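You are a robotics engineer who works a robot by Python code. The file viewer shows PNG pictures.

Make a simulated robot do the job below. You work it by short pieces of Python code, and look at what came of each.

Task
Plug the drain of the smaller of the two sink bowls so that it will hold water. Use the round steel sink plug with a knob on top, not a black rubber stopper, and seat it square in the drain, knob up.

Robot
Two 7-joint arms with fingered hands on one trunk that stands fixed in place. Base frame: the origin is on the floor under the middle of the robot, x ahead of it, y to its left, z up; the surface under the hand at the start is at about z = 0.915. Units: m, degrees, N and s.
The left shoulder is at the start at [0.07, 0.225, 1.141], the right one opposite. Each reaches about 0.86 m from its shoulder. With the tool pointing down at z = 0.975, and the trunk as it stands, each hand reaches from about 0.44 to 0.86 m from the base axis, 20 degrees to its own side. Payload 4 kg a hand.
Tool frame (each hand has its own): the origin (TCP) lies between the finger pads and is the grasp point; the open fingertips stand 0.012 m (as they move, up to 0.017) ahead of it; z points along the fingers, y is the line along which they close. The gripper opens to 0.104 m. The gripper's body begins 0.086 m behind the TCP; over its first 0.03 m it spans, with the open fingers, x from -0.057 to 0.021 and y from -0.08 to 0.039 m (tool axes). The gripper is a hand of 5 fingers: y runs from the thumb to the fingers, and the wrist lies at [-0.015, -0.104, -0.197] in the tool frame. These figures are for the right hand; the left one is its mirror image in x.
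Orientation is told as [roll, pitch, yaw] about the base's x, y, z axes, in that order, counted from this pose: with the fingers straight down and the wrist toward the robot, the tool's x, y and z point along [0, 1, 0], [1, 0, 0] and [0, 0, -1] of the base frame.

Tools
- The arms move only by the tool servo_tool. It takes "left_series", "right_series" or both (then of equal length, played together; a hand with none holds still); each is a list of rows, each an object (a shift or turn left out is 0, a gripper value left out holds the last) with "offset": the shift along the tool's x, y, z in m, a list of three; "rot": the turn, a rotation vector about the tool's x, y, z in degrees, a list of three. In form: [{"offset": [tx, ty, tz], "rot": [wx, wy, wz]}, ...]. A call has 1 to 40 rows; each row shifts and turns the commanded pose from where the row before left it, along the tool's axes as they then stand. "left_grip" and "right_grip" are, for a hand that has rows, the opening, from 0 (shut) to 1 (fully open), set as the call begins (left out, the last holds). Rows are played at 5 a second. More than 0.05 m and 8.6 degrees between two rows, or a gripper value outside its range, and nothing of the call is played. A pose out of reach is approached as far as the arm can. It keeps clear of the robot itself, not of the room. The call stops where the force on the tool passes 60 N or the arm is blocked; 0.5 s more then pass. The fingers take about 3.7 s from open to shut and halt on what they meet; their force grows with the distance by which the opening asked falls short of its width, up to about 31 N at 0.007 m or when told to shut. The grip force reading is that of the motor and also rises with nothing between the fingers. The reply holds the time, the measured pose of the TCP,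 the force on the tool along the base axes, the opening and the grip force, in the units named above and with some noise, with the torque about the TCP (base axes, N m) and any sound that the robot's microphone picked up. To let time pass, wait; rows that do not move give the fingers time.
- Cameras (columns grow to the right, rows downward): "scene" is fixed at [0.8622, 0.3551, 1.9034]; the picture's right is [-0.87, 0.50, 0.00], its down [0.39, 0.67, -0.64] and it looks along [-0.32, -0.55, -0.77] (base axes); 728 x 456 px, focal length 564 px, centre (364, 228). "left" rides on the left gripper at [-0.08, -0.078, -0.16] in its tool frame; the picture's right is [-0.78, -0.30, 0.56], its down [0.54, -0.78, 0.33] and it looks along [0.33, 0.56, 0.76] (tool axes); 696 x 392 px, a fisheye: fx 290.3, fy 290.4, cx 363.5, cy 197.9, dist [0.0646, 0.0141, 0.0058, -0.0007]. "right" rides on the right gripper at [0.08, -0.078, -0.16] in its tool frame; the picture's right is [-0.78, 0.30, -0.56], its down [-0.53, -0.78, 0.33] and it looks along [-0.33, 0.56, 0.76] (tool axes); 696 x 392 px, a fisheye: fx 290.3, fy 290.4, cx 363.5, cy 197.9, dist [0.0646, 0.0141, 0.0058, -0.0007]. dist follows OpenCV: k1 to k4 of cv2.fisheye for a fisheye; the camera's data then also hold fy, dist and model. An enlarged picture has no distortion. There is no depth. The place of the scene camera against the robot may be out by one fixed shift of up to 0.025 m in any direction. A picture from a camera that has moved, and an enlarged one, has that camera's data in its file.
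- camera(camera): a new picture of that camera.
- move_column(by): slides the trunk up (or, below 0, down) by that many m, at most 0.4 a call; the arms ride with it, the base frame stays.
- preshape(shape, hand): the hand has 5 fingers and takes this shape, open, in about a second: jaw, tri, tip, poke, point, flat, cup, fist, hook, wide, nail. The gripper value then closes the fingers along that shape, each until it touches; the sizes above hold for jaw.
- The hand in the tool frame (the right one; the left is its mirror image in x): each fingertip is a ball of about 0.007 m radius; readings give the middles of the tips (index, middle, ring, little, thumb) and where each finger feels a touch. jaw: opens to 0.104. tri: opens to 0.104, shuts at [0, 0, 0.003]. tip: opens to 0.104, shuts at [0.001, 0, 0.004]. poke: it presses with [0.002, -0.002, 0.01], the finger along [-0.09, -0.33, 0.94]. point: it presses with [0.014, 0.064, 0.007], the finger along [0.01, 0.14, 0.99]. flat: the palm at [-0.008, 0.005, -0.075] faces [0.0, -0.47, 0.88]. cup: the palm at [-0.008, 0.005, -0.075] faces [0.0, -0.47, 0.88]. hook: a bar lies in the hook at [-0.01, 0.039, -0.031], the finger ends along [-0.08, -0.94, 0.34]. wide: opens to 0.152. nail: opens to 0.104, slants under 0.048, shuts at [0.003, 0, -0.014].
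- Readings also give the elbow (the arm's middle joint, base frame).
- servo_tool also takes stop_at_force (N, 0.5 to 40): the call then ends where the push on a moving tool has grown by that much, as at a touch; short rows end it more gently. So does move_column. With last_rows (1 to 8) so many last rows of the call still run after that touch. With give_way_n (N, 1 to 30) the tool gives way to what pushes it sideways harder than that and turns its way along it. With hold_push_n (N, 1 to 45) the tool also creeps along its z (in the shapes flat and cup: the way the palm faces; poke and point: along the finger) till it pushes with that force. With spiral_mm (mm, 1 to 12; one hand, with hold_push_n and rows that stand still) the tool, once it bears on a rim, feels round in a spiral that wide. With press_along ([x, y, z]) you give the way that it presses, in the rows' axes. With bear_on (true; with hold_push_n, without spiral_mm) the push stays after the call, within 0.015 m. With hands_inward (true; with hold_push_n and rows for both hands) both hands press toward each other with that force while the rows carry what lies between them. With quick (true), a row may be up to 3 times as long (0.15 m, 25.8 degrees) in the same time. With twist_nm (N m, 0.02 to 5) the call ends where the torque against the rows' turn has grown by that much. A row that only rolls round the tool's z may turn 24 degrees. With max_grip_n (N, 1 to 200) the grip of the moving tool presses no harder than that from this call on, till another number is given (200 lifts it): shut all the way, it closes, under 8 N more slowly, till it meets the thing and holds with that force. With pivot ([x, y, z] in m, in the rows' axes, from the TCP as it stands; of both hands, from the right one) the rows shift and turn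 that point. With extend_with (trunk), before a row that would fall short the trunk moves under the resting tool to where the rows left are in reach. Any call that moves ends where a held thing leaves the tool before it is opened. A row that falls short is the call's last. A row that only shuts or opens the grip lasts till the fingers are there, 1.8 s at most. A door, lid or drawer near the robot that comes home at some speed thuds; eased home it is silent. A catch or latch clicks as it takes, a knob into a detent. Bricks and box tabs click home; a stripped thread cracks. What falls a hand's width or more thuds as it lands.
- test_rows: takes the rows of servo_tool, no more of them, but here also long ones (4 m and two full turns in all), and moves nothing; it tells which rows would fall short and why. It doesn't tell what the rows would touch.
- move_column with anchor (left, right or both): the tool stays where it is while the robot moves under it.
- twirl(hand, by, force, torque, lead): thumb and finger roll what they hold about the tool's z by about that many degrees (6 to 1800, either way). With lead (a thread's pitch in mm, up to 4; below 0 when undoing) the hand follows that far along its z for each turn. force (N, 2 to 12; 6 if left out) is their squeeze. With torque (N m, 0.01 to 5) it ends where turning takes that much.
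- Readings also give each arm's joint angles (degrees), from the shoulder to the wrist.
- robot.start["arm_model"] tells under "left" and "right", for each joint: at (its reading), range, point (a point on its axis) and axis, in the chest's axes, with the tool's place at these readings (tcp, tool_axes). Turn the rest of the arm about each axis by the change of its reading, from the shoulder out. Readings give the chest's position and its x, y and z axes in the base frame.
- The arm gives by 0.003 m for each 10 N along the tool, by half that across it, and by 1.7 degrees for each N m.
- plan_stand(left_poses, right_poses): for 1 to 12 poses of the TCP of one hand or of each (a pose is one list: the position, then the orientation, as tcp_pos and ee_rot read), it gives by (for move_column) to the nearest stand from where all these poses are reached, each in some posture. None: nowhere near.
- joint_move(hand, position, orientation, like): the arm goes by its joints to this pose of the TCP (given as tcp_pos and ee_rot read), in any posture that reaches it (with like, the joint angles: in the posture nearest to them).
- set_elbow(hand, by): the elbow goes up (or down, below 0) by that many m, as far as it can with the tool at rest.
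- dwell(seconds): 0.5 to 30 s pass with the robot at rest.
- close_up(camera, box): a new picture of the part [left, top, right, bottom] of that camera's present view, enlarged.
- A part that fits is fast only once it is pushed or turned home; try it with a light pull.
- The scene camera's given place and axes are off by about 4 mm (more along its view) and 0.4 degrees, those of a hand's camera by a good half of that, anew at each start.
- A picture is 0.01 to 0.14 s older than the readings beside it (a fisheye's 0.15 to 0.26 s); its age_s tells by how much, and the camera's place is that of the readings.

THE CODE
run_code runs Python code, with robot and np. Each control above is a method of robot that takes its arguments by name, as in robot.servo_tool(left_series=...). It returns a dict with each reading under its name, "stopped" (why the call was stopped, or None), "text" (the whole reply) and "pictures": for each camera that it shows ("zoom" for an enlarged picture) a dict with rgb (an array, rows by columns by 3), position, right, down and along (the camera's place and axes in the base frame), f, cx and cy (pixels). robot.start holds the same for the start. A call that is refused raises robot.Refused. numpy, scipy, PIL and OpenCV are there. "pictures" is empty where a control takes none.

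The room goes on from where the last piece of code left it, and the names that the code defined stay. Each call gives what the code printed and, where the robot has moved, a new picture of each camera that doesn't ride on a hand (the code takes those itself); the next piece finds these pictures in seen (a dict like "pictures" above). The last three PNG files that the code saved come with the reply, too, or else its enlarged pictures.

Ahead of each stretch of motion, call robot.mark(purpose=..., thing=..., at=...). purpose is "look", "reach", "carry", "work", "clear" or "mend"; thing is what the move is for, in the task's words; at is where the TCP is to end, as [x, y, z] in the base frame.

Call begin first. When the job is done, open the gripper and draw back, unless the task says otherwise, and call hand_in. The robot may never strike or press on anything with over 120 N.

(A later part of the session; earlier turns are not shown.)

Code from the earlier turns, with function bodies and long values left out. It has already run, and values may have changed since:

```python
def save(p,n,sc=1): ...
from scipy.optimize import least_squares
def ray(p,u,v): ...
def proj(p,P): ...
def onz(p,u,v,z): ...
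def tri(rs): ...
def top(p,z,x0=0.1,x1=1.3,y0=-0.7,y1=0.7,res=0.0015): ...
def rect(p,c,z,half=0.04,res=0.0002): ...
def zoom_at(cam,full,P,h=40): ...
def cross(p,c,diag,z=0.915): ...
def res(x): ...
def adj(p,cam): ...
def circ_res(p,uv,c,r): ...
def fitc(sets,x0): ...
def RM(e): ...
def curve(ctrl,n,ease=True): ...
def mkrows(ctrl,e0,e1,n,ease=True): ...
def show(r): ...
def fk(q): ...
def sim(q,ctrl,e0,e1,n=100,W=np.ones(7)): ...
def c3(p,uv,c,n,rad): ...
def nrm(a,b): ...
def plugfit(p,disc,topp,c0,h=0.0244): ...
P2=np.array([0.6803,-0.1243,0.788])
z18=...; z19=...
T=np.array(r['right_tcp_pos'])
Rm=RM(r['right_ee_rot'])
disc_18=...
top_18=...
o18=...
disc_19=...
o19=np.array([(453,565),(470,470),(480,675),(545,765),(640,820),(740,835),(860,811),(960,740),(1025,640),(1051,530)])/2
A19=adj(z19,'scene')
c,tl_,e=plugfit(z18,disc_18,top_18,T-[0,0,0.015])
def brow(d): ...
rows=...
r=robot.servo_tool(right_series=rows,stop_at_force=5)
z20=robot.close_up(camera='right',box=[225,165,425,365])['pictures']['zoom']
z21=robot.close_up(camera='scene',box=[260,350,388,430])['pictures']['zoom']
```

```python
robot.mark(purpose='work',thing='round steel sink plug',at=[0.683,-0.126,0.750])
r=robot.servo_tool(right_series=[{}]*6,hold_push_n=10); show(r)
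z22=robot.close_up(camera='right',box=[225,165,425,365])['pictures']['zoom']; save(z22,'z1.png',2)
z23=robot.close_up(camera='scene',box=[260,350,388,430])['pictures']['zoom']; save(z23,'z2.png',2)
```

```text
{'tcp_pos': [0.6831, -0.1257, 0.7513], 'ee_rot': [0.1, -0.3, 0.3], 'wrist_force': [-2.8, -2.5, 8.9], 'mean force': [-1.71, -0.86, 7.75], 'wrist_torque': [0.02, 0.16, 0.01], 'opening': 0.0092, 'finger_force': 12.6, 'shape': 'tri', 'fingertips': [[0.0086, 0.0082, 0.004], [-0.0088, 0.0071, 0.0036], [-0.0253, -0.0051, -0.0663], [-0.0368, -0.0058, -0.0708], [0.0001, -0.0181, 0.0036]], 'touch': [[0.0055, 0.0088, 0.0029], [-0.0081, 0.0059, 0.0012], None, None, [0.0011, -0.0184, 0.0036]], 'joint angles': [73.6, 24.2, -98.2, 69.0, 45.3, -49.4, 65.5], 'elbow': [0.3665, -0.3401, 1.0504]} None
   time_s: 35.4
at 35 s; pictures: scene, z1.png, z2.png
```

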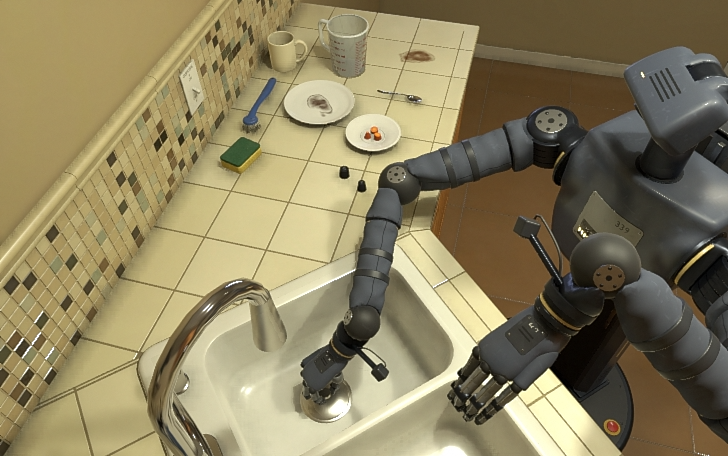

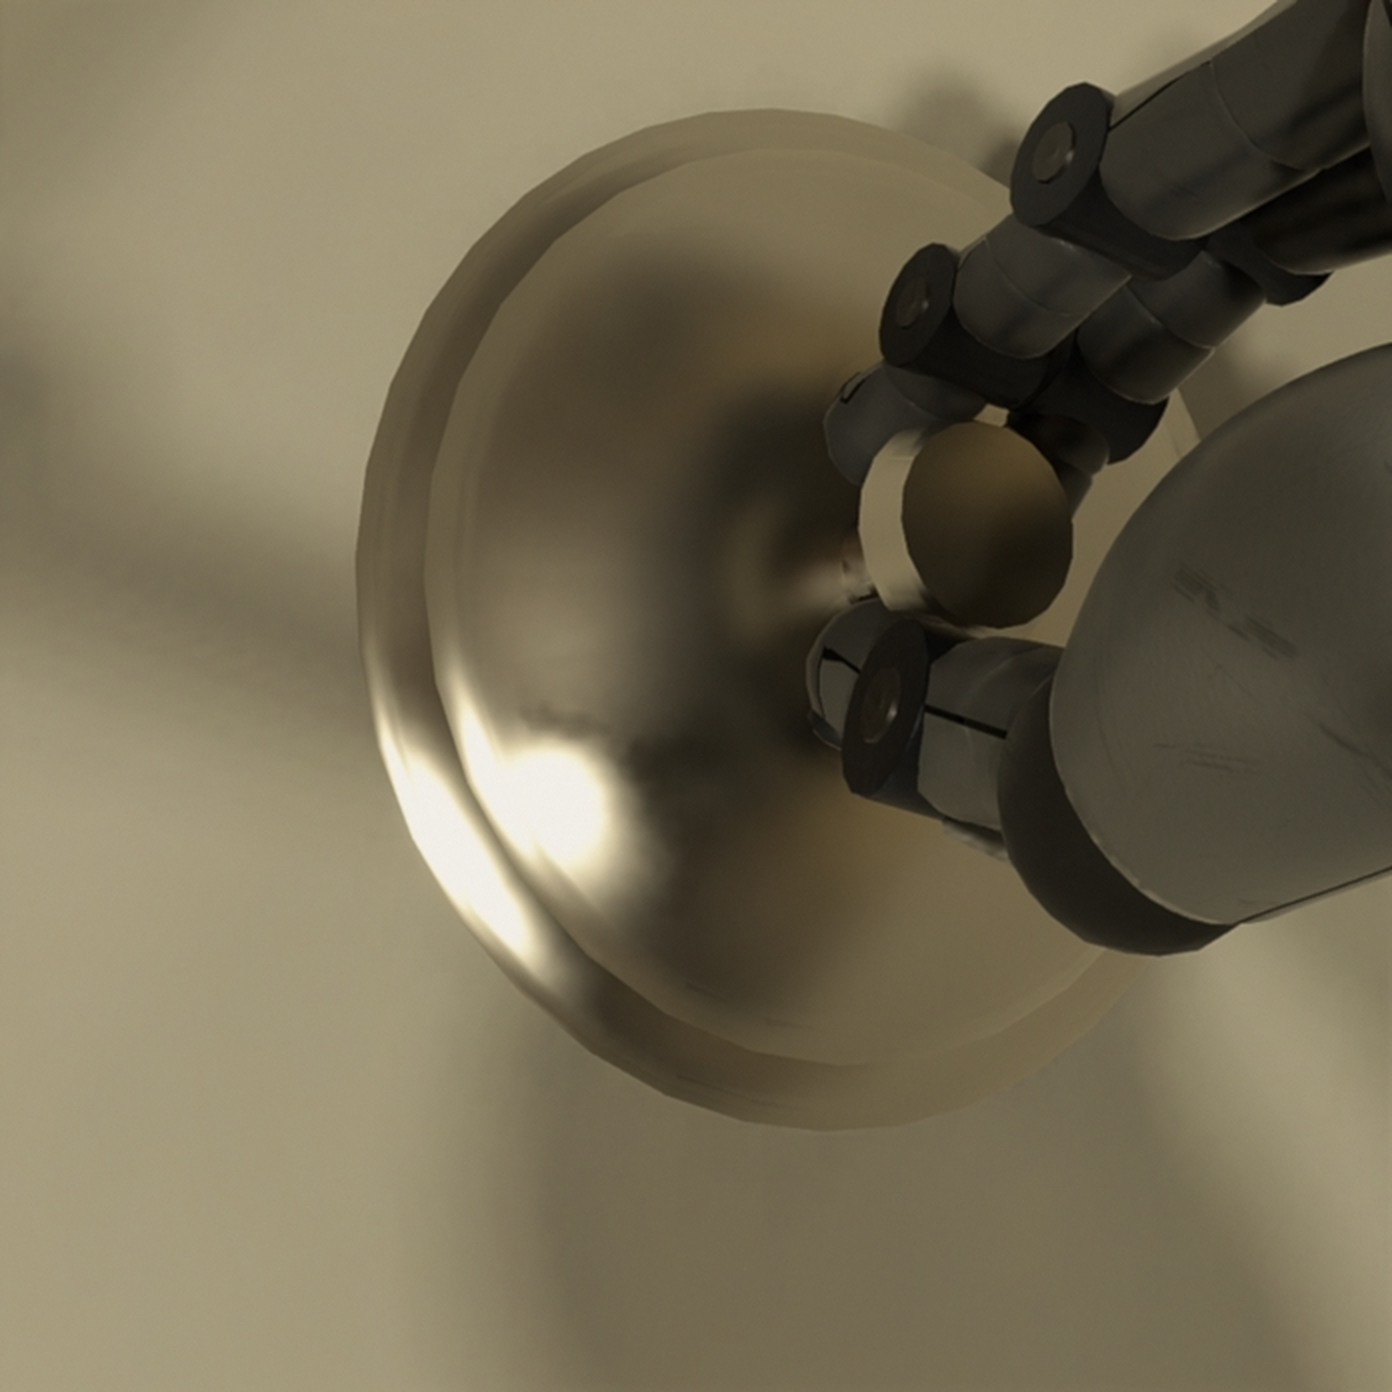

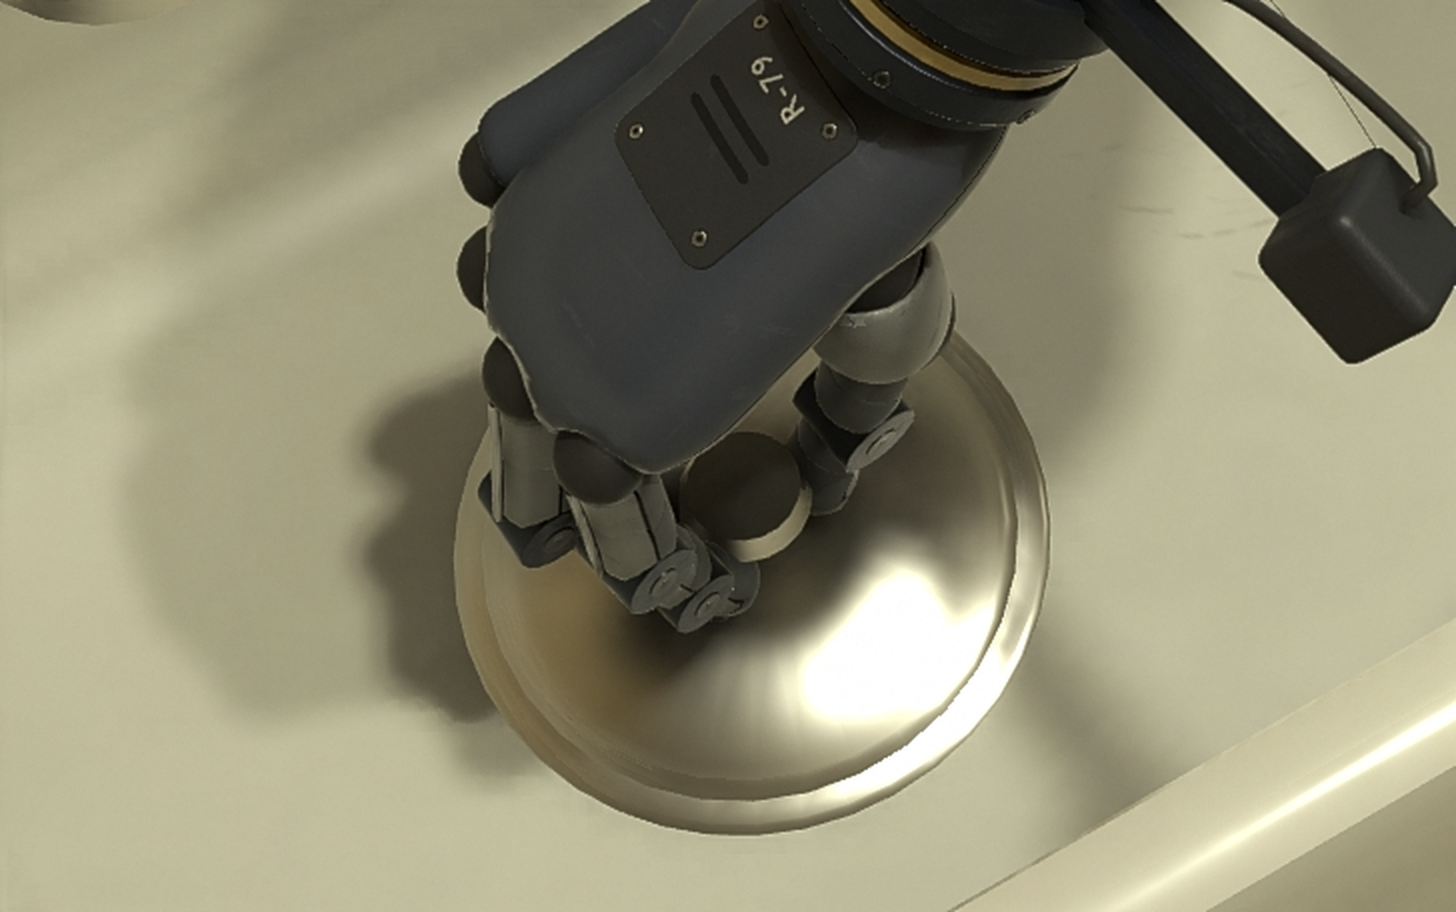

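```python
T=np.array(r['right_tcp_pos']);Rm=RM(r['right_ee_rot'])
disc_22=np.array([(424,570),(433,470),(460,382),(500,306),(553,242),(620,192),(770,149),(900,168),(436,680),(480,803),(582,948),(690,1024),(830,1064),(930,1057),(1020,1021),(1100,955)])/2
top_22=np.array([(902,517),(912,467),(937,432),(975,421),(1036,449),(1073,537),(1056,599),(1001,628),(946,607),(914,562)])/2
o22=np.array([(355,565),(366,470),(390,385),(470,247),(585,155),(700,114),(775,108),(900,131),(1000,181),(378,745),(412,838),(520,990),(665,1094),(820,1131),(910,1125),(1050,1061)])/2
c,tl_,e=plugfit(z22,disc_22,top_22,T-[0,0,0.015]); print('plug',c.round(4),tl_.round(1),e)
a=least_squares(lambda x:circ_res(z22,o22,x,0.0577),[0.68,-0.126,0.735]); print('flange',a.x.round(4),np.abs(a.fun).max(),'diff',(c-a.x).round(4))
cc=robot.camera(camera='left'); print(cc['text'][:1500])
```

```text
plug [ 0.6812 -0.1233  0.7362] [ 0.3 -0. ] 0.00021641607835039267
flange [ 0.6805 -0.1228  0.7359] 0.00015466122583537162 diff [ 0.0007 -0.0006  0.0003]
taken
at 35 s; pictures: none, as the robot has not moved
```

```python
E=np.array([0.57,-0.22,1.04])
robot.mark(purpose='clear',thing='round steel sink plug',at=E.tolist())
r=robot.servo_tool(right_series=[{'offset':[0,0,-0.001]}]*2+[{}]*5,right_grip=0.5); show(r)
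if r['right_opening']>0.038:
    T=np.array(r['right_tcp_pos'])
    r=robot.servo_tool(right_series=mkrows([T,T+[0,0,0.10],[0.65,-0.14,0.99],E],r['right_ee_rot'],[0,0,0],15),right_grip=1.0); show(r)
z24=robot.close_up(camera='scene',box=[270,360,390,436])['pictures']['zoom']; save(z24,'z1.png',2)
R6=robot.camera(camera='right')['pictures']['right']
z25=zoom_at('right',R6,[0.68,-0.125,0.74],50); save(z25,'z2.png',2)
z26=robot.close_up(camera='scene',box=[170,10,470,210])['pictures']['zoom']; save(z26,'z3.png',2)
```

```text
{'tcp_pos': [0.6829, -0.1239, 0.7513], 'ee_rot': [0.2, -0.3, 0.3], 'wrist_force': [-0.5, 0.2, 5.8], 'mean force': [0.32, 0.02, 5.35], 'wrist_torque': [-0.01, 0.15, -0.04], 'opening': 0.0549, 'finger_force': 0.1, 'shape': 'tri', 'fingertips': [[0.0094, 0.0328, 0.004], [-0.0083, 0.033, 0.0042], [-0.0248, -0.0078, -0.0569], [-0.0357, -0.0075, -0.0614], [0.0002, -0.0363, 0.0032]], 'touch': [None, [-0.0107, 0.0326, 0.0116], None, None, [0.0034, -0.041, 0.0121]], 'joint angles': [73.5, 24.3, -97.9, 69.2, 45.0, -49.6, 65.7], 'elbow': [0.3651, -0.3422, 1.0498]} None
   time_s: 38.8
{'tcp_pos': [0.5709, -0.2193, 1.0359], 'ee_rot': [-0.1, 0.1, -0.1], 'wrist_force': [-0.1, -0.3, -0.3], 'wrist_torque': [-0.01, 0.01, -0.01], 'opening': 0.0994, 'finger_force': 0.0, 'shape': 'tri', 'fingertips': [[0.0091, 0.0587, 0.0032], [-0.0097, 0.0595, 0.0046], [-0.0248, -0.0078, -0.0569], [-0.0357, -0.0075, -0.0614], [0.0001, -0.0596, 0.0011]], 'joint angles': [100.9, 53.3, -87.1, 108.5, 69.2, -78.2, 57.1], 'elbow': [0.28, -0.4791, 1.1845]} None
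   time_s: 42.2
at 42 s; pictures: scene, z1.png, z2.png, z3.png
```

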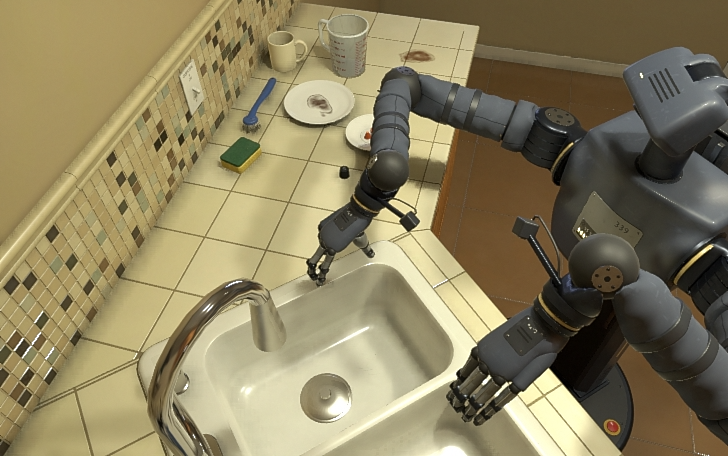

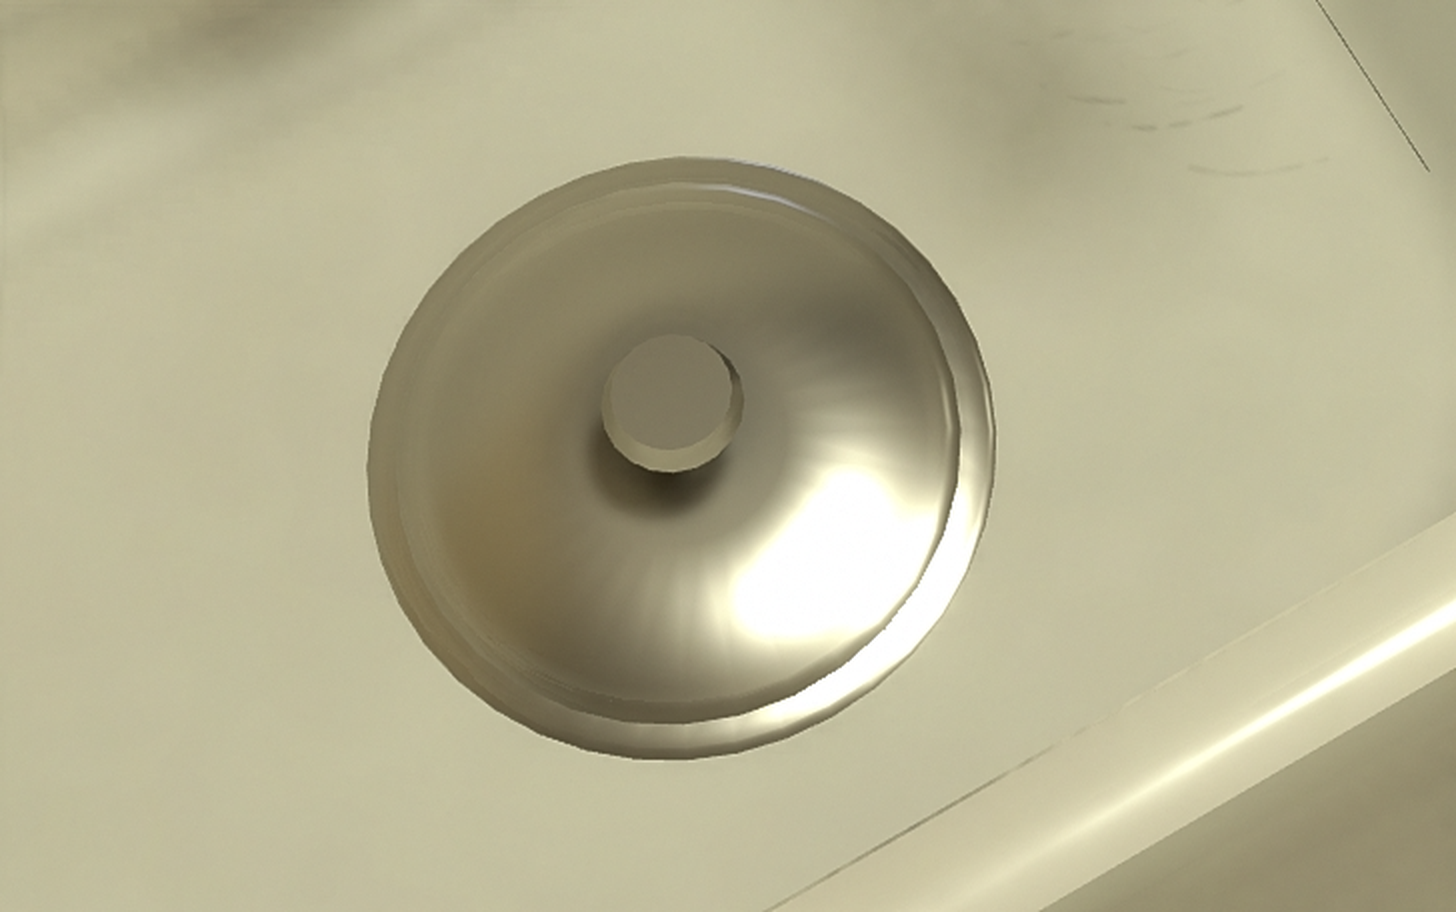

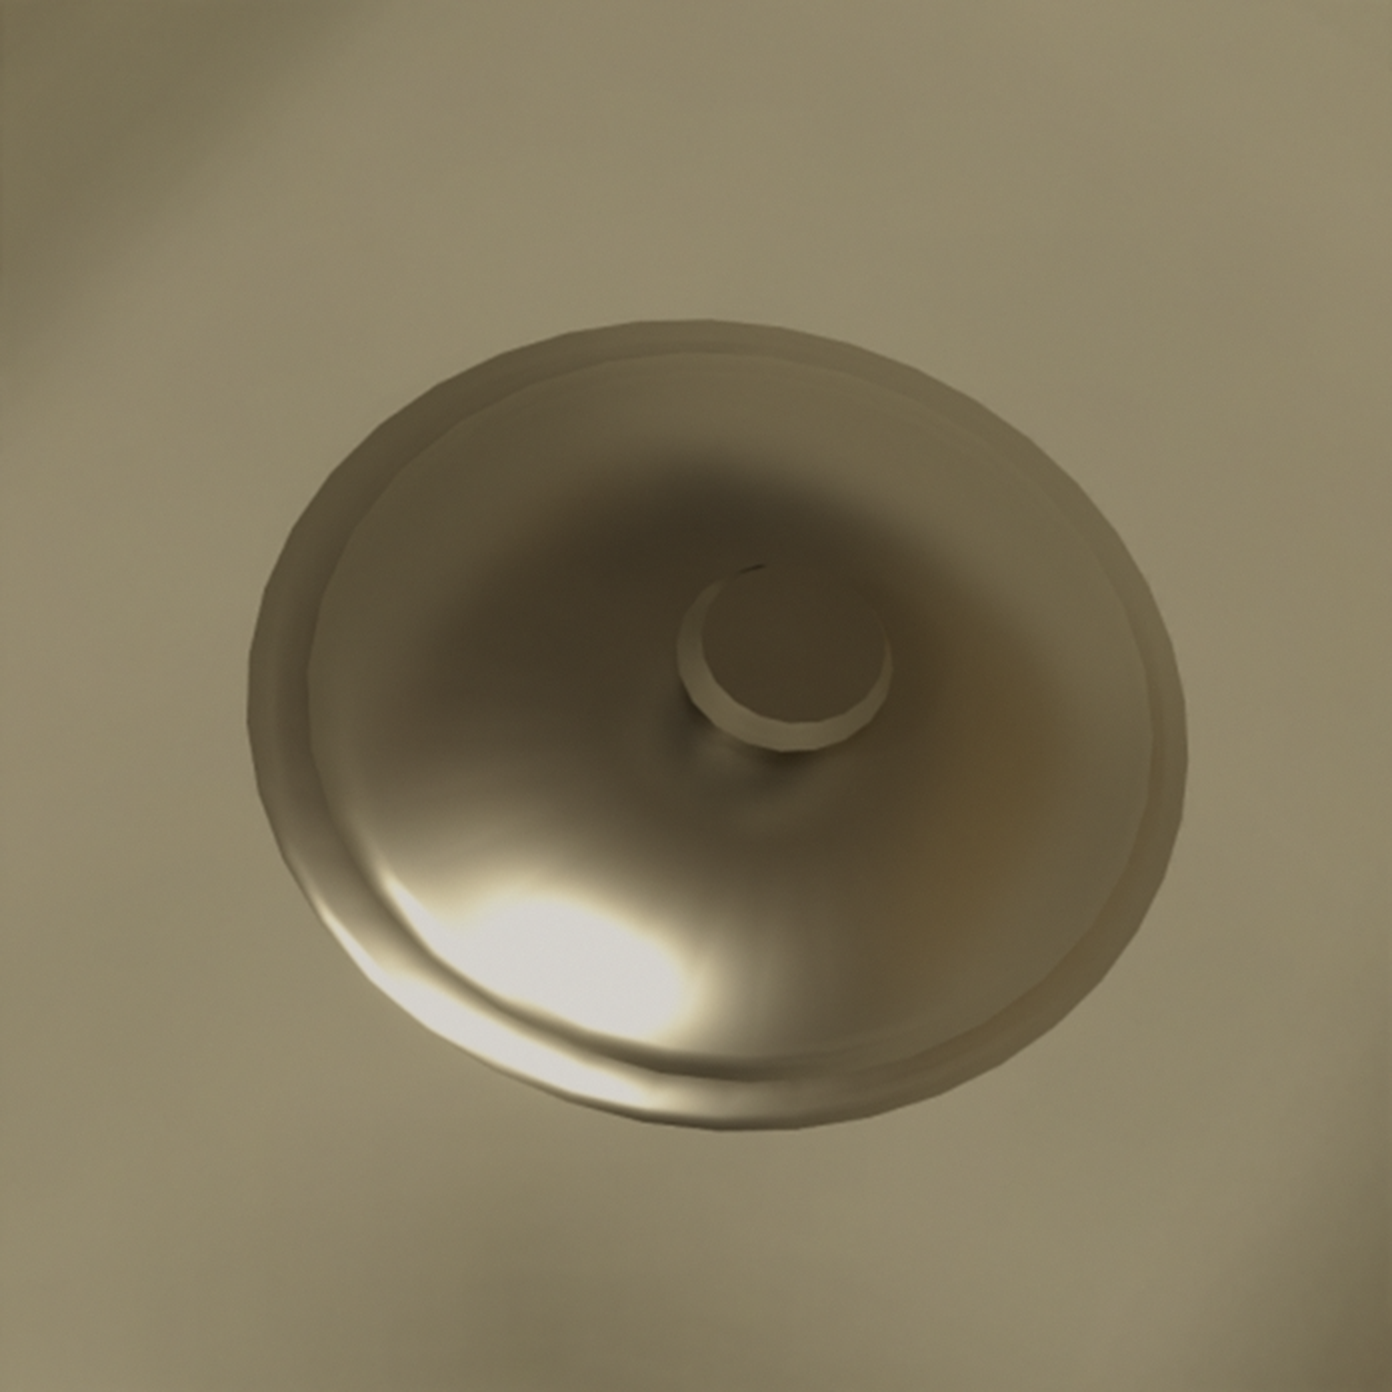

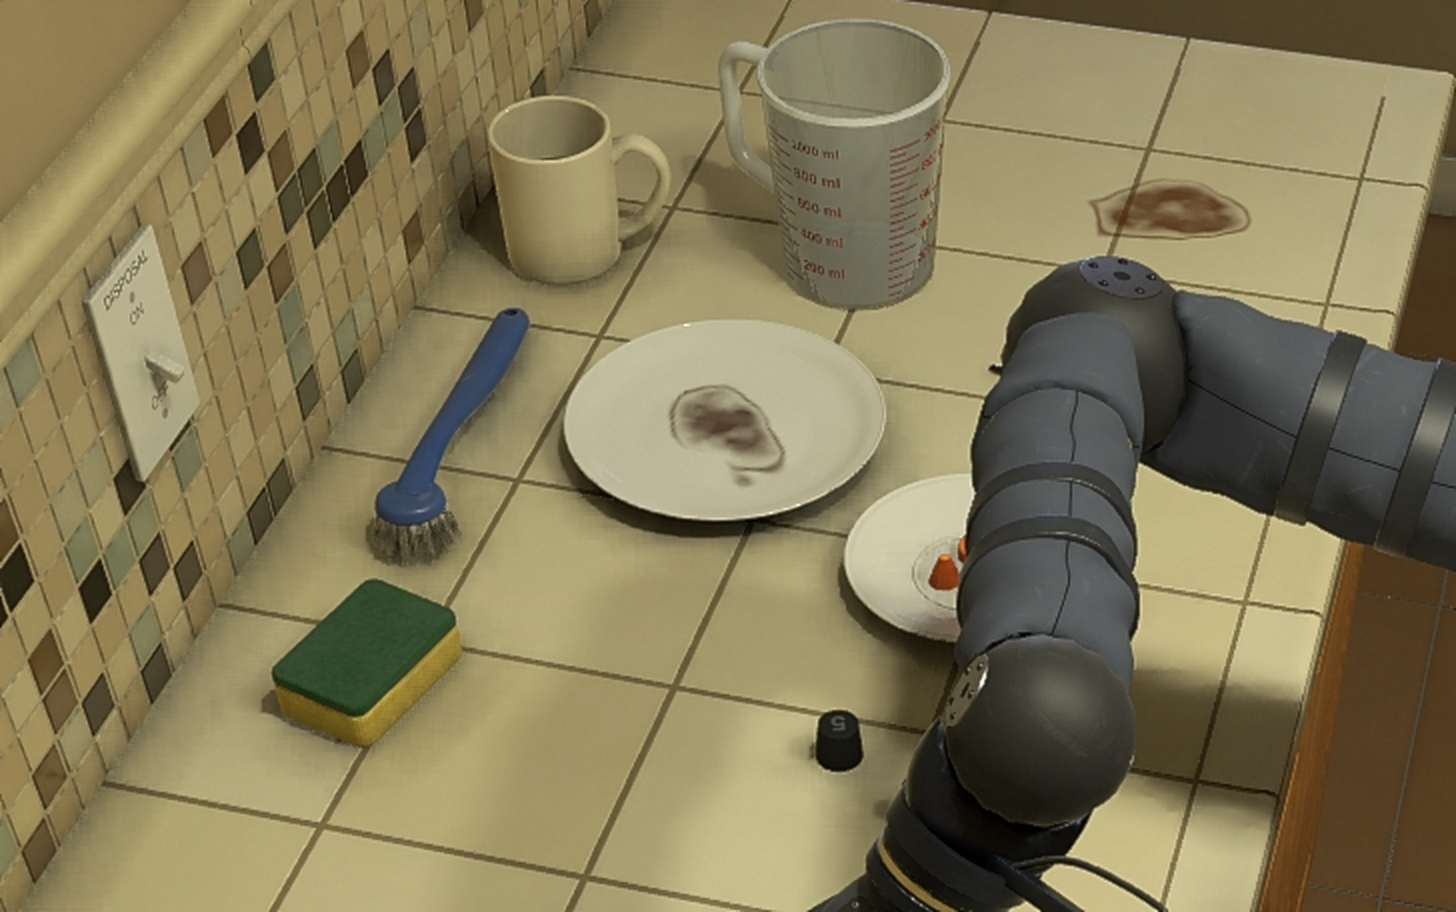

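Request:
hand_in()

```text
Handed in.
```

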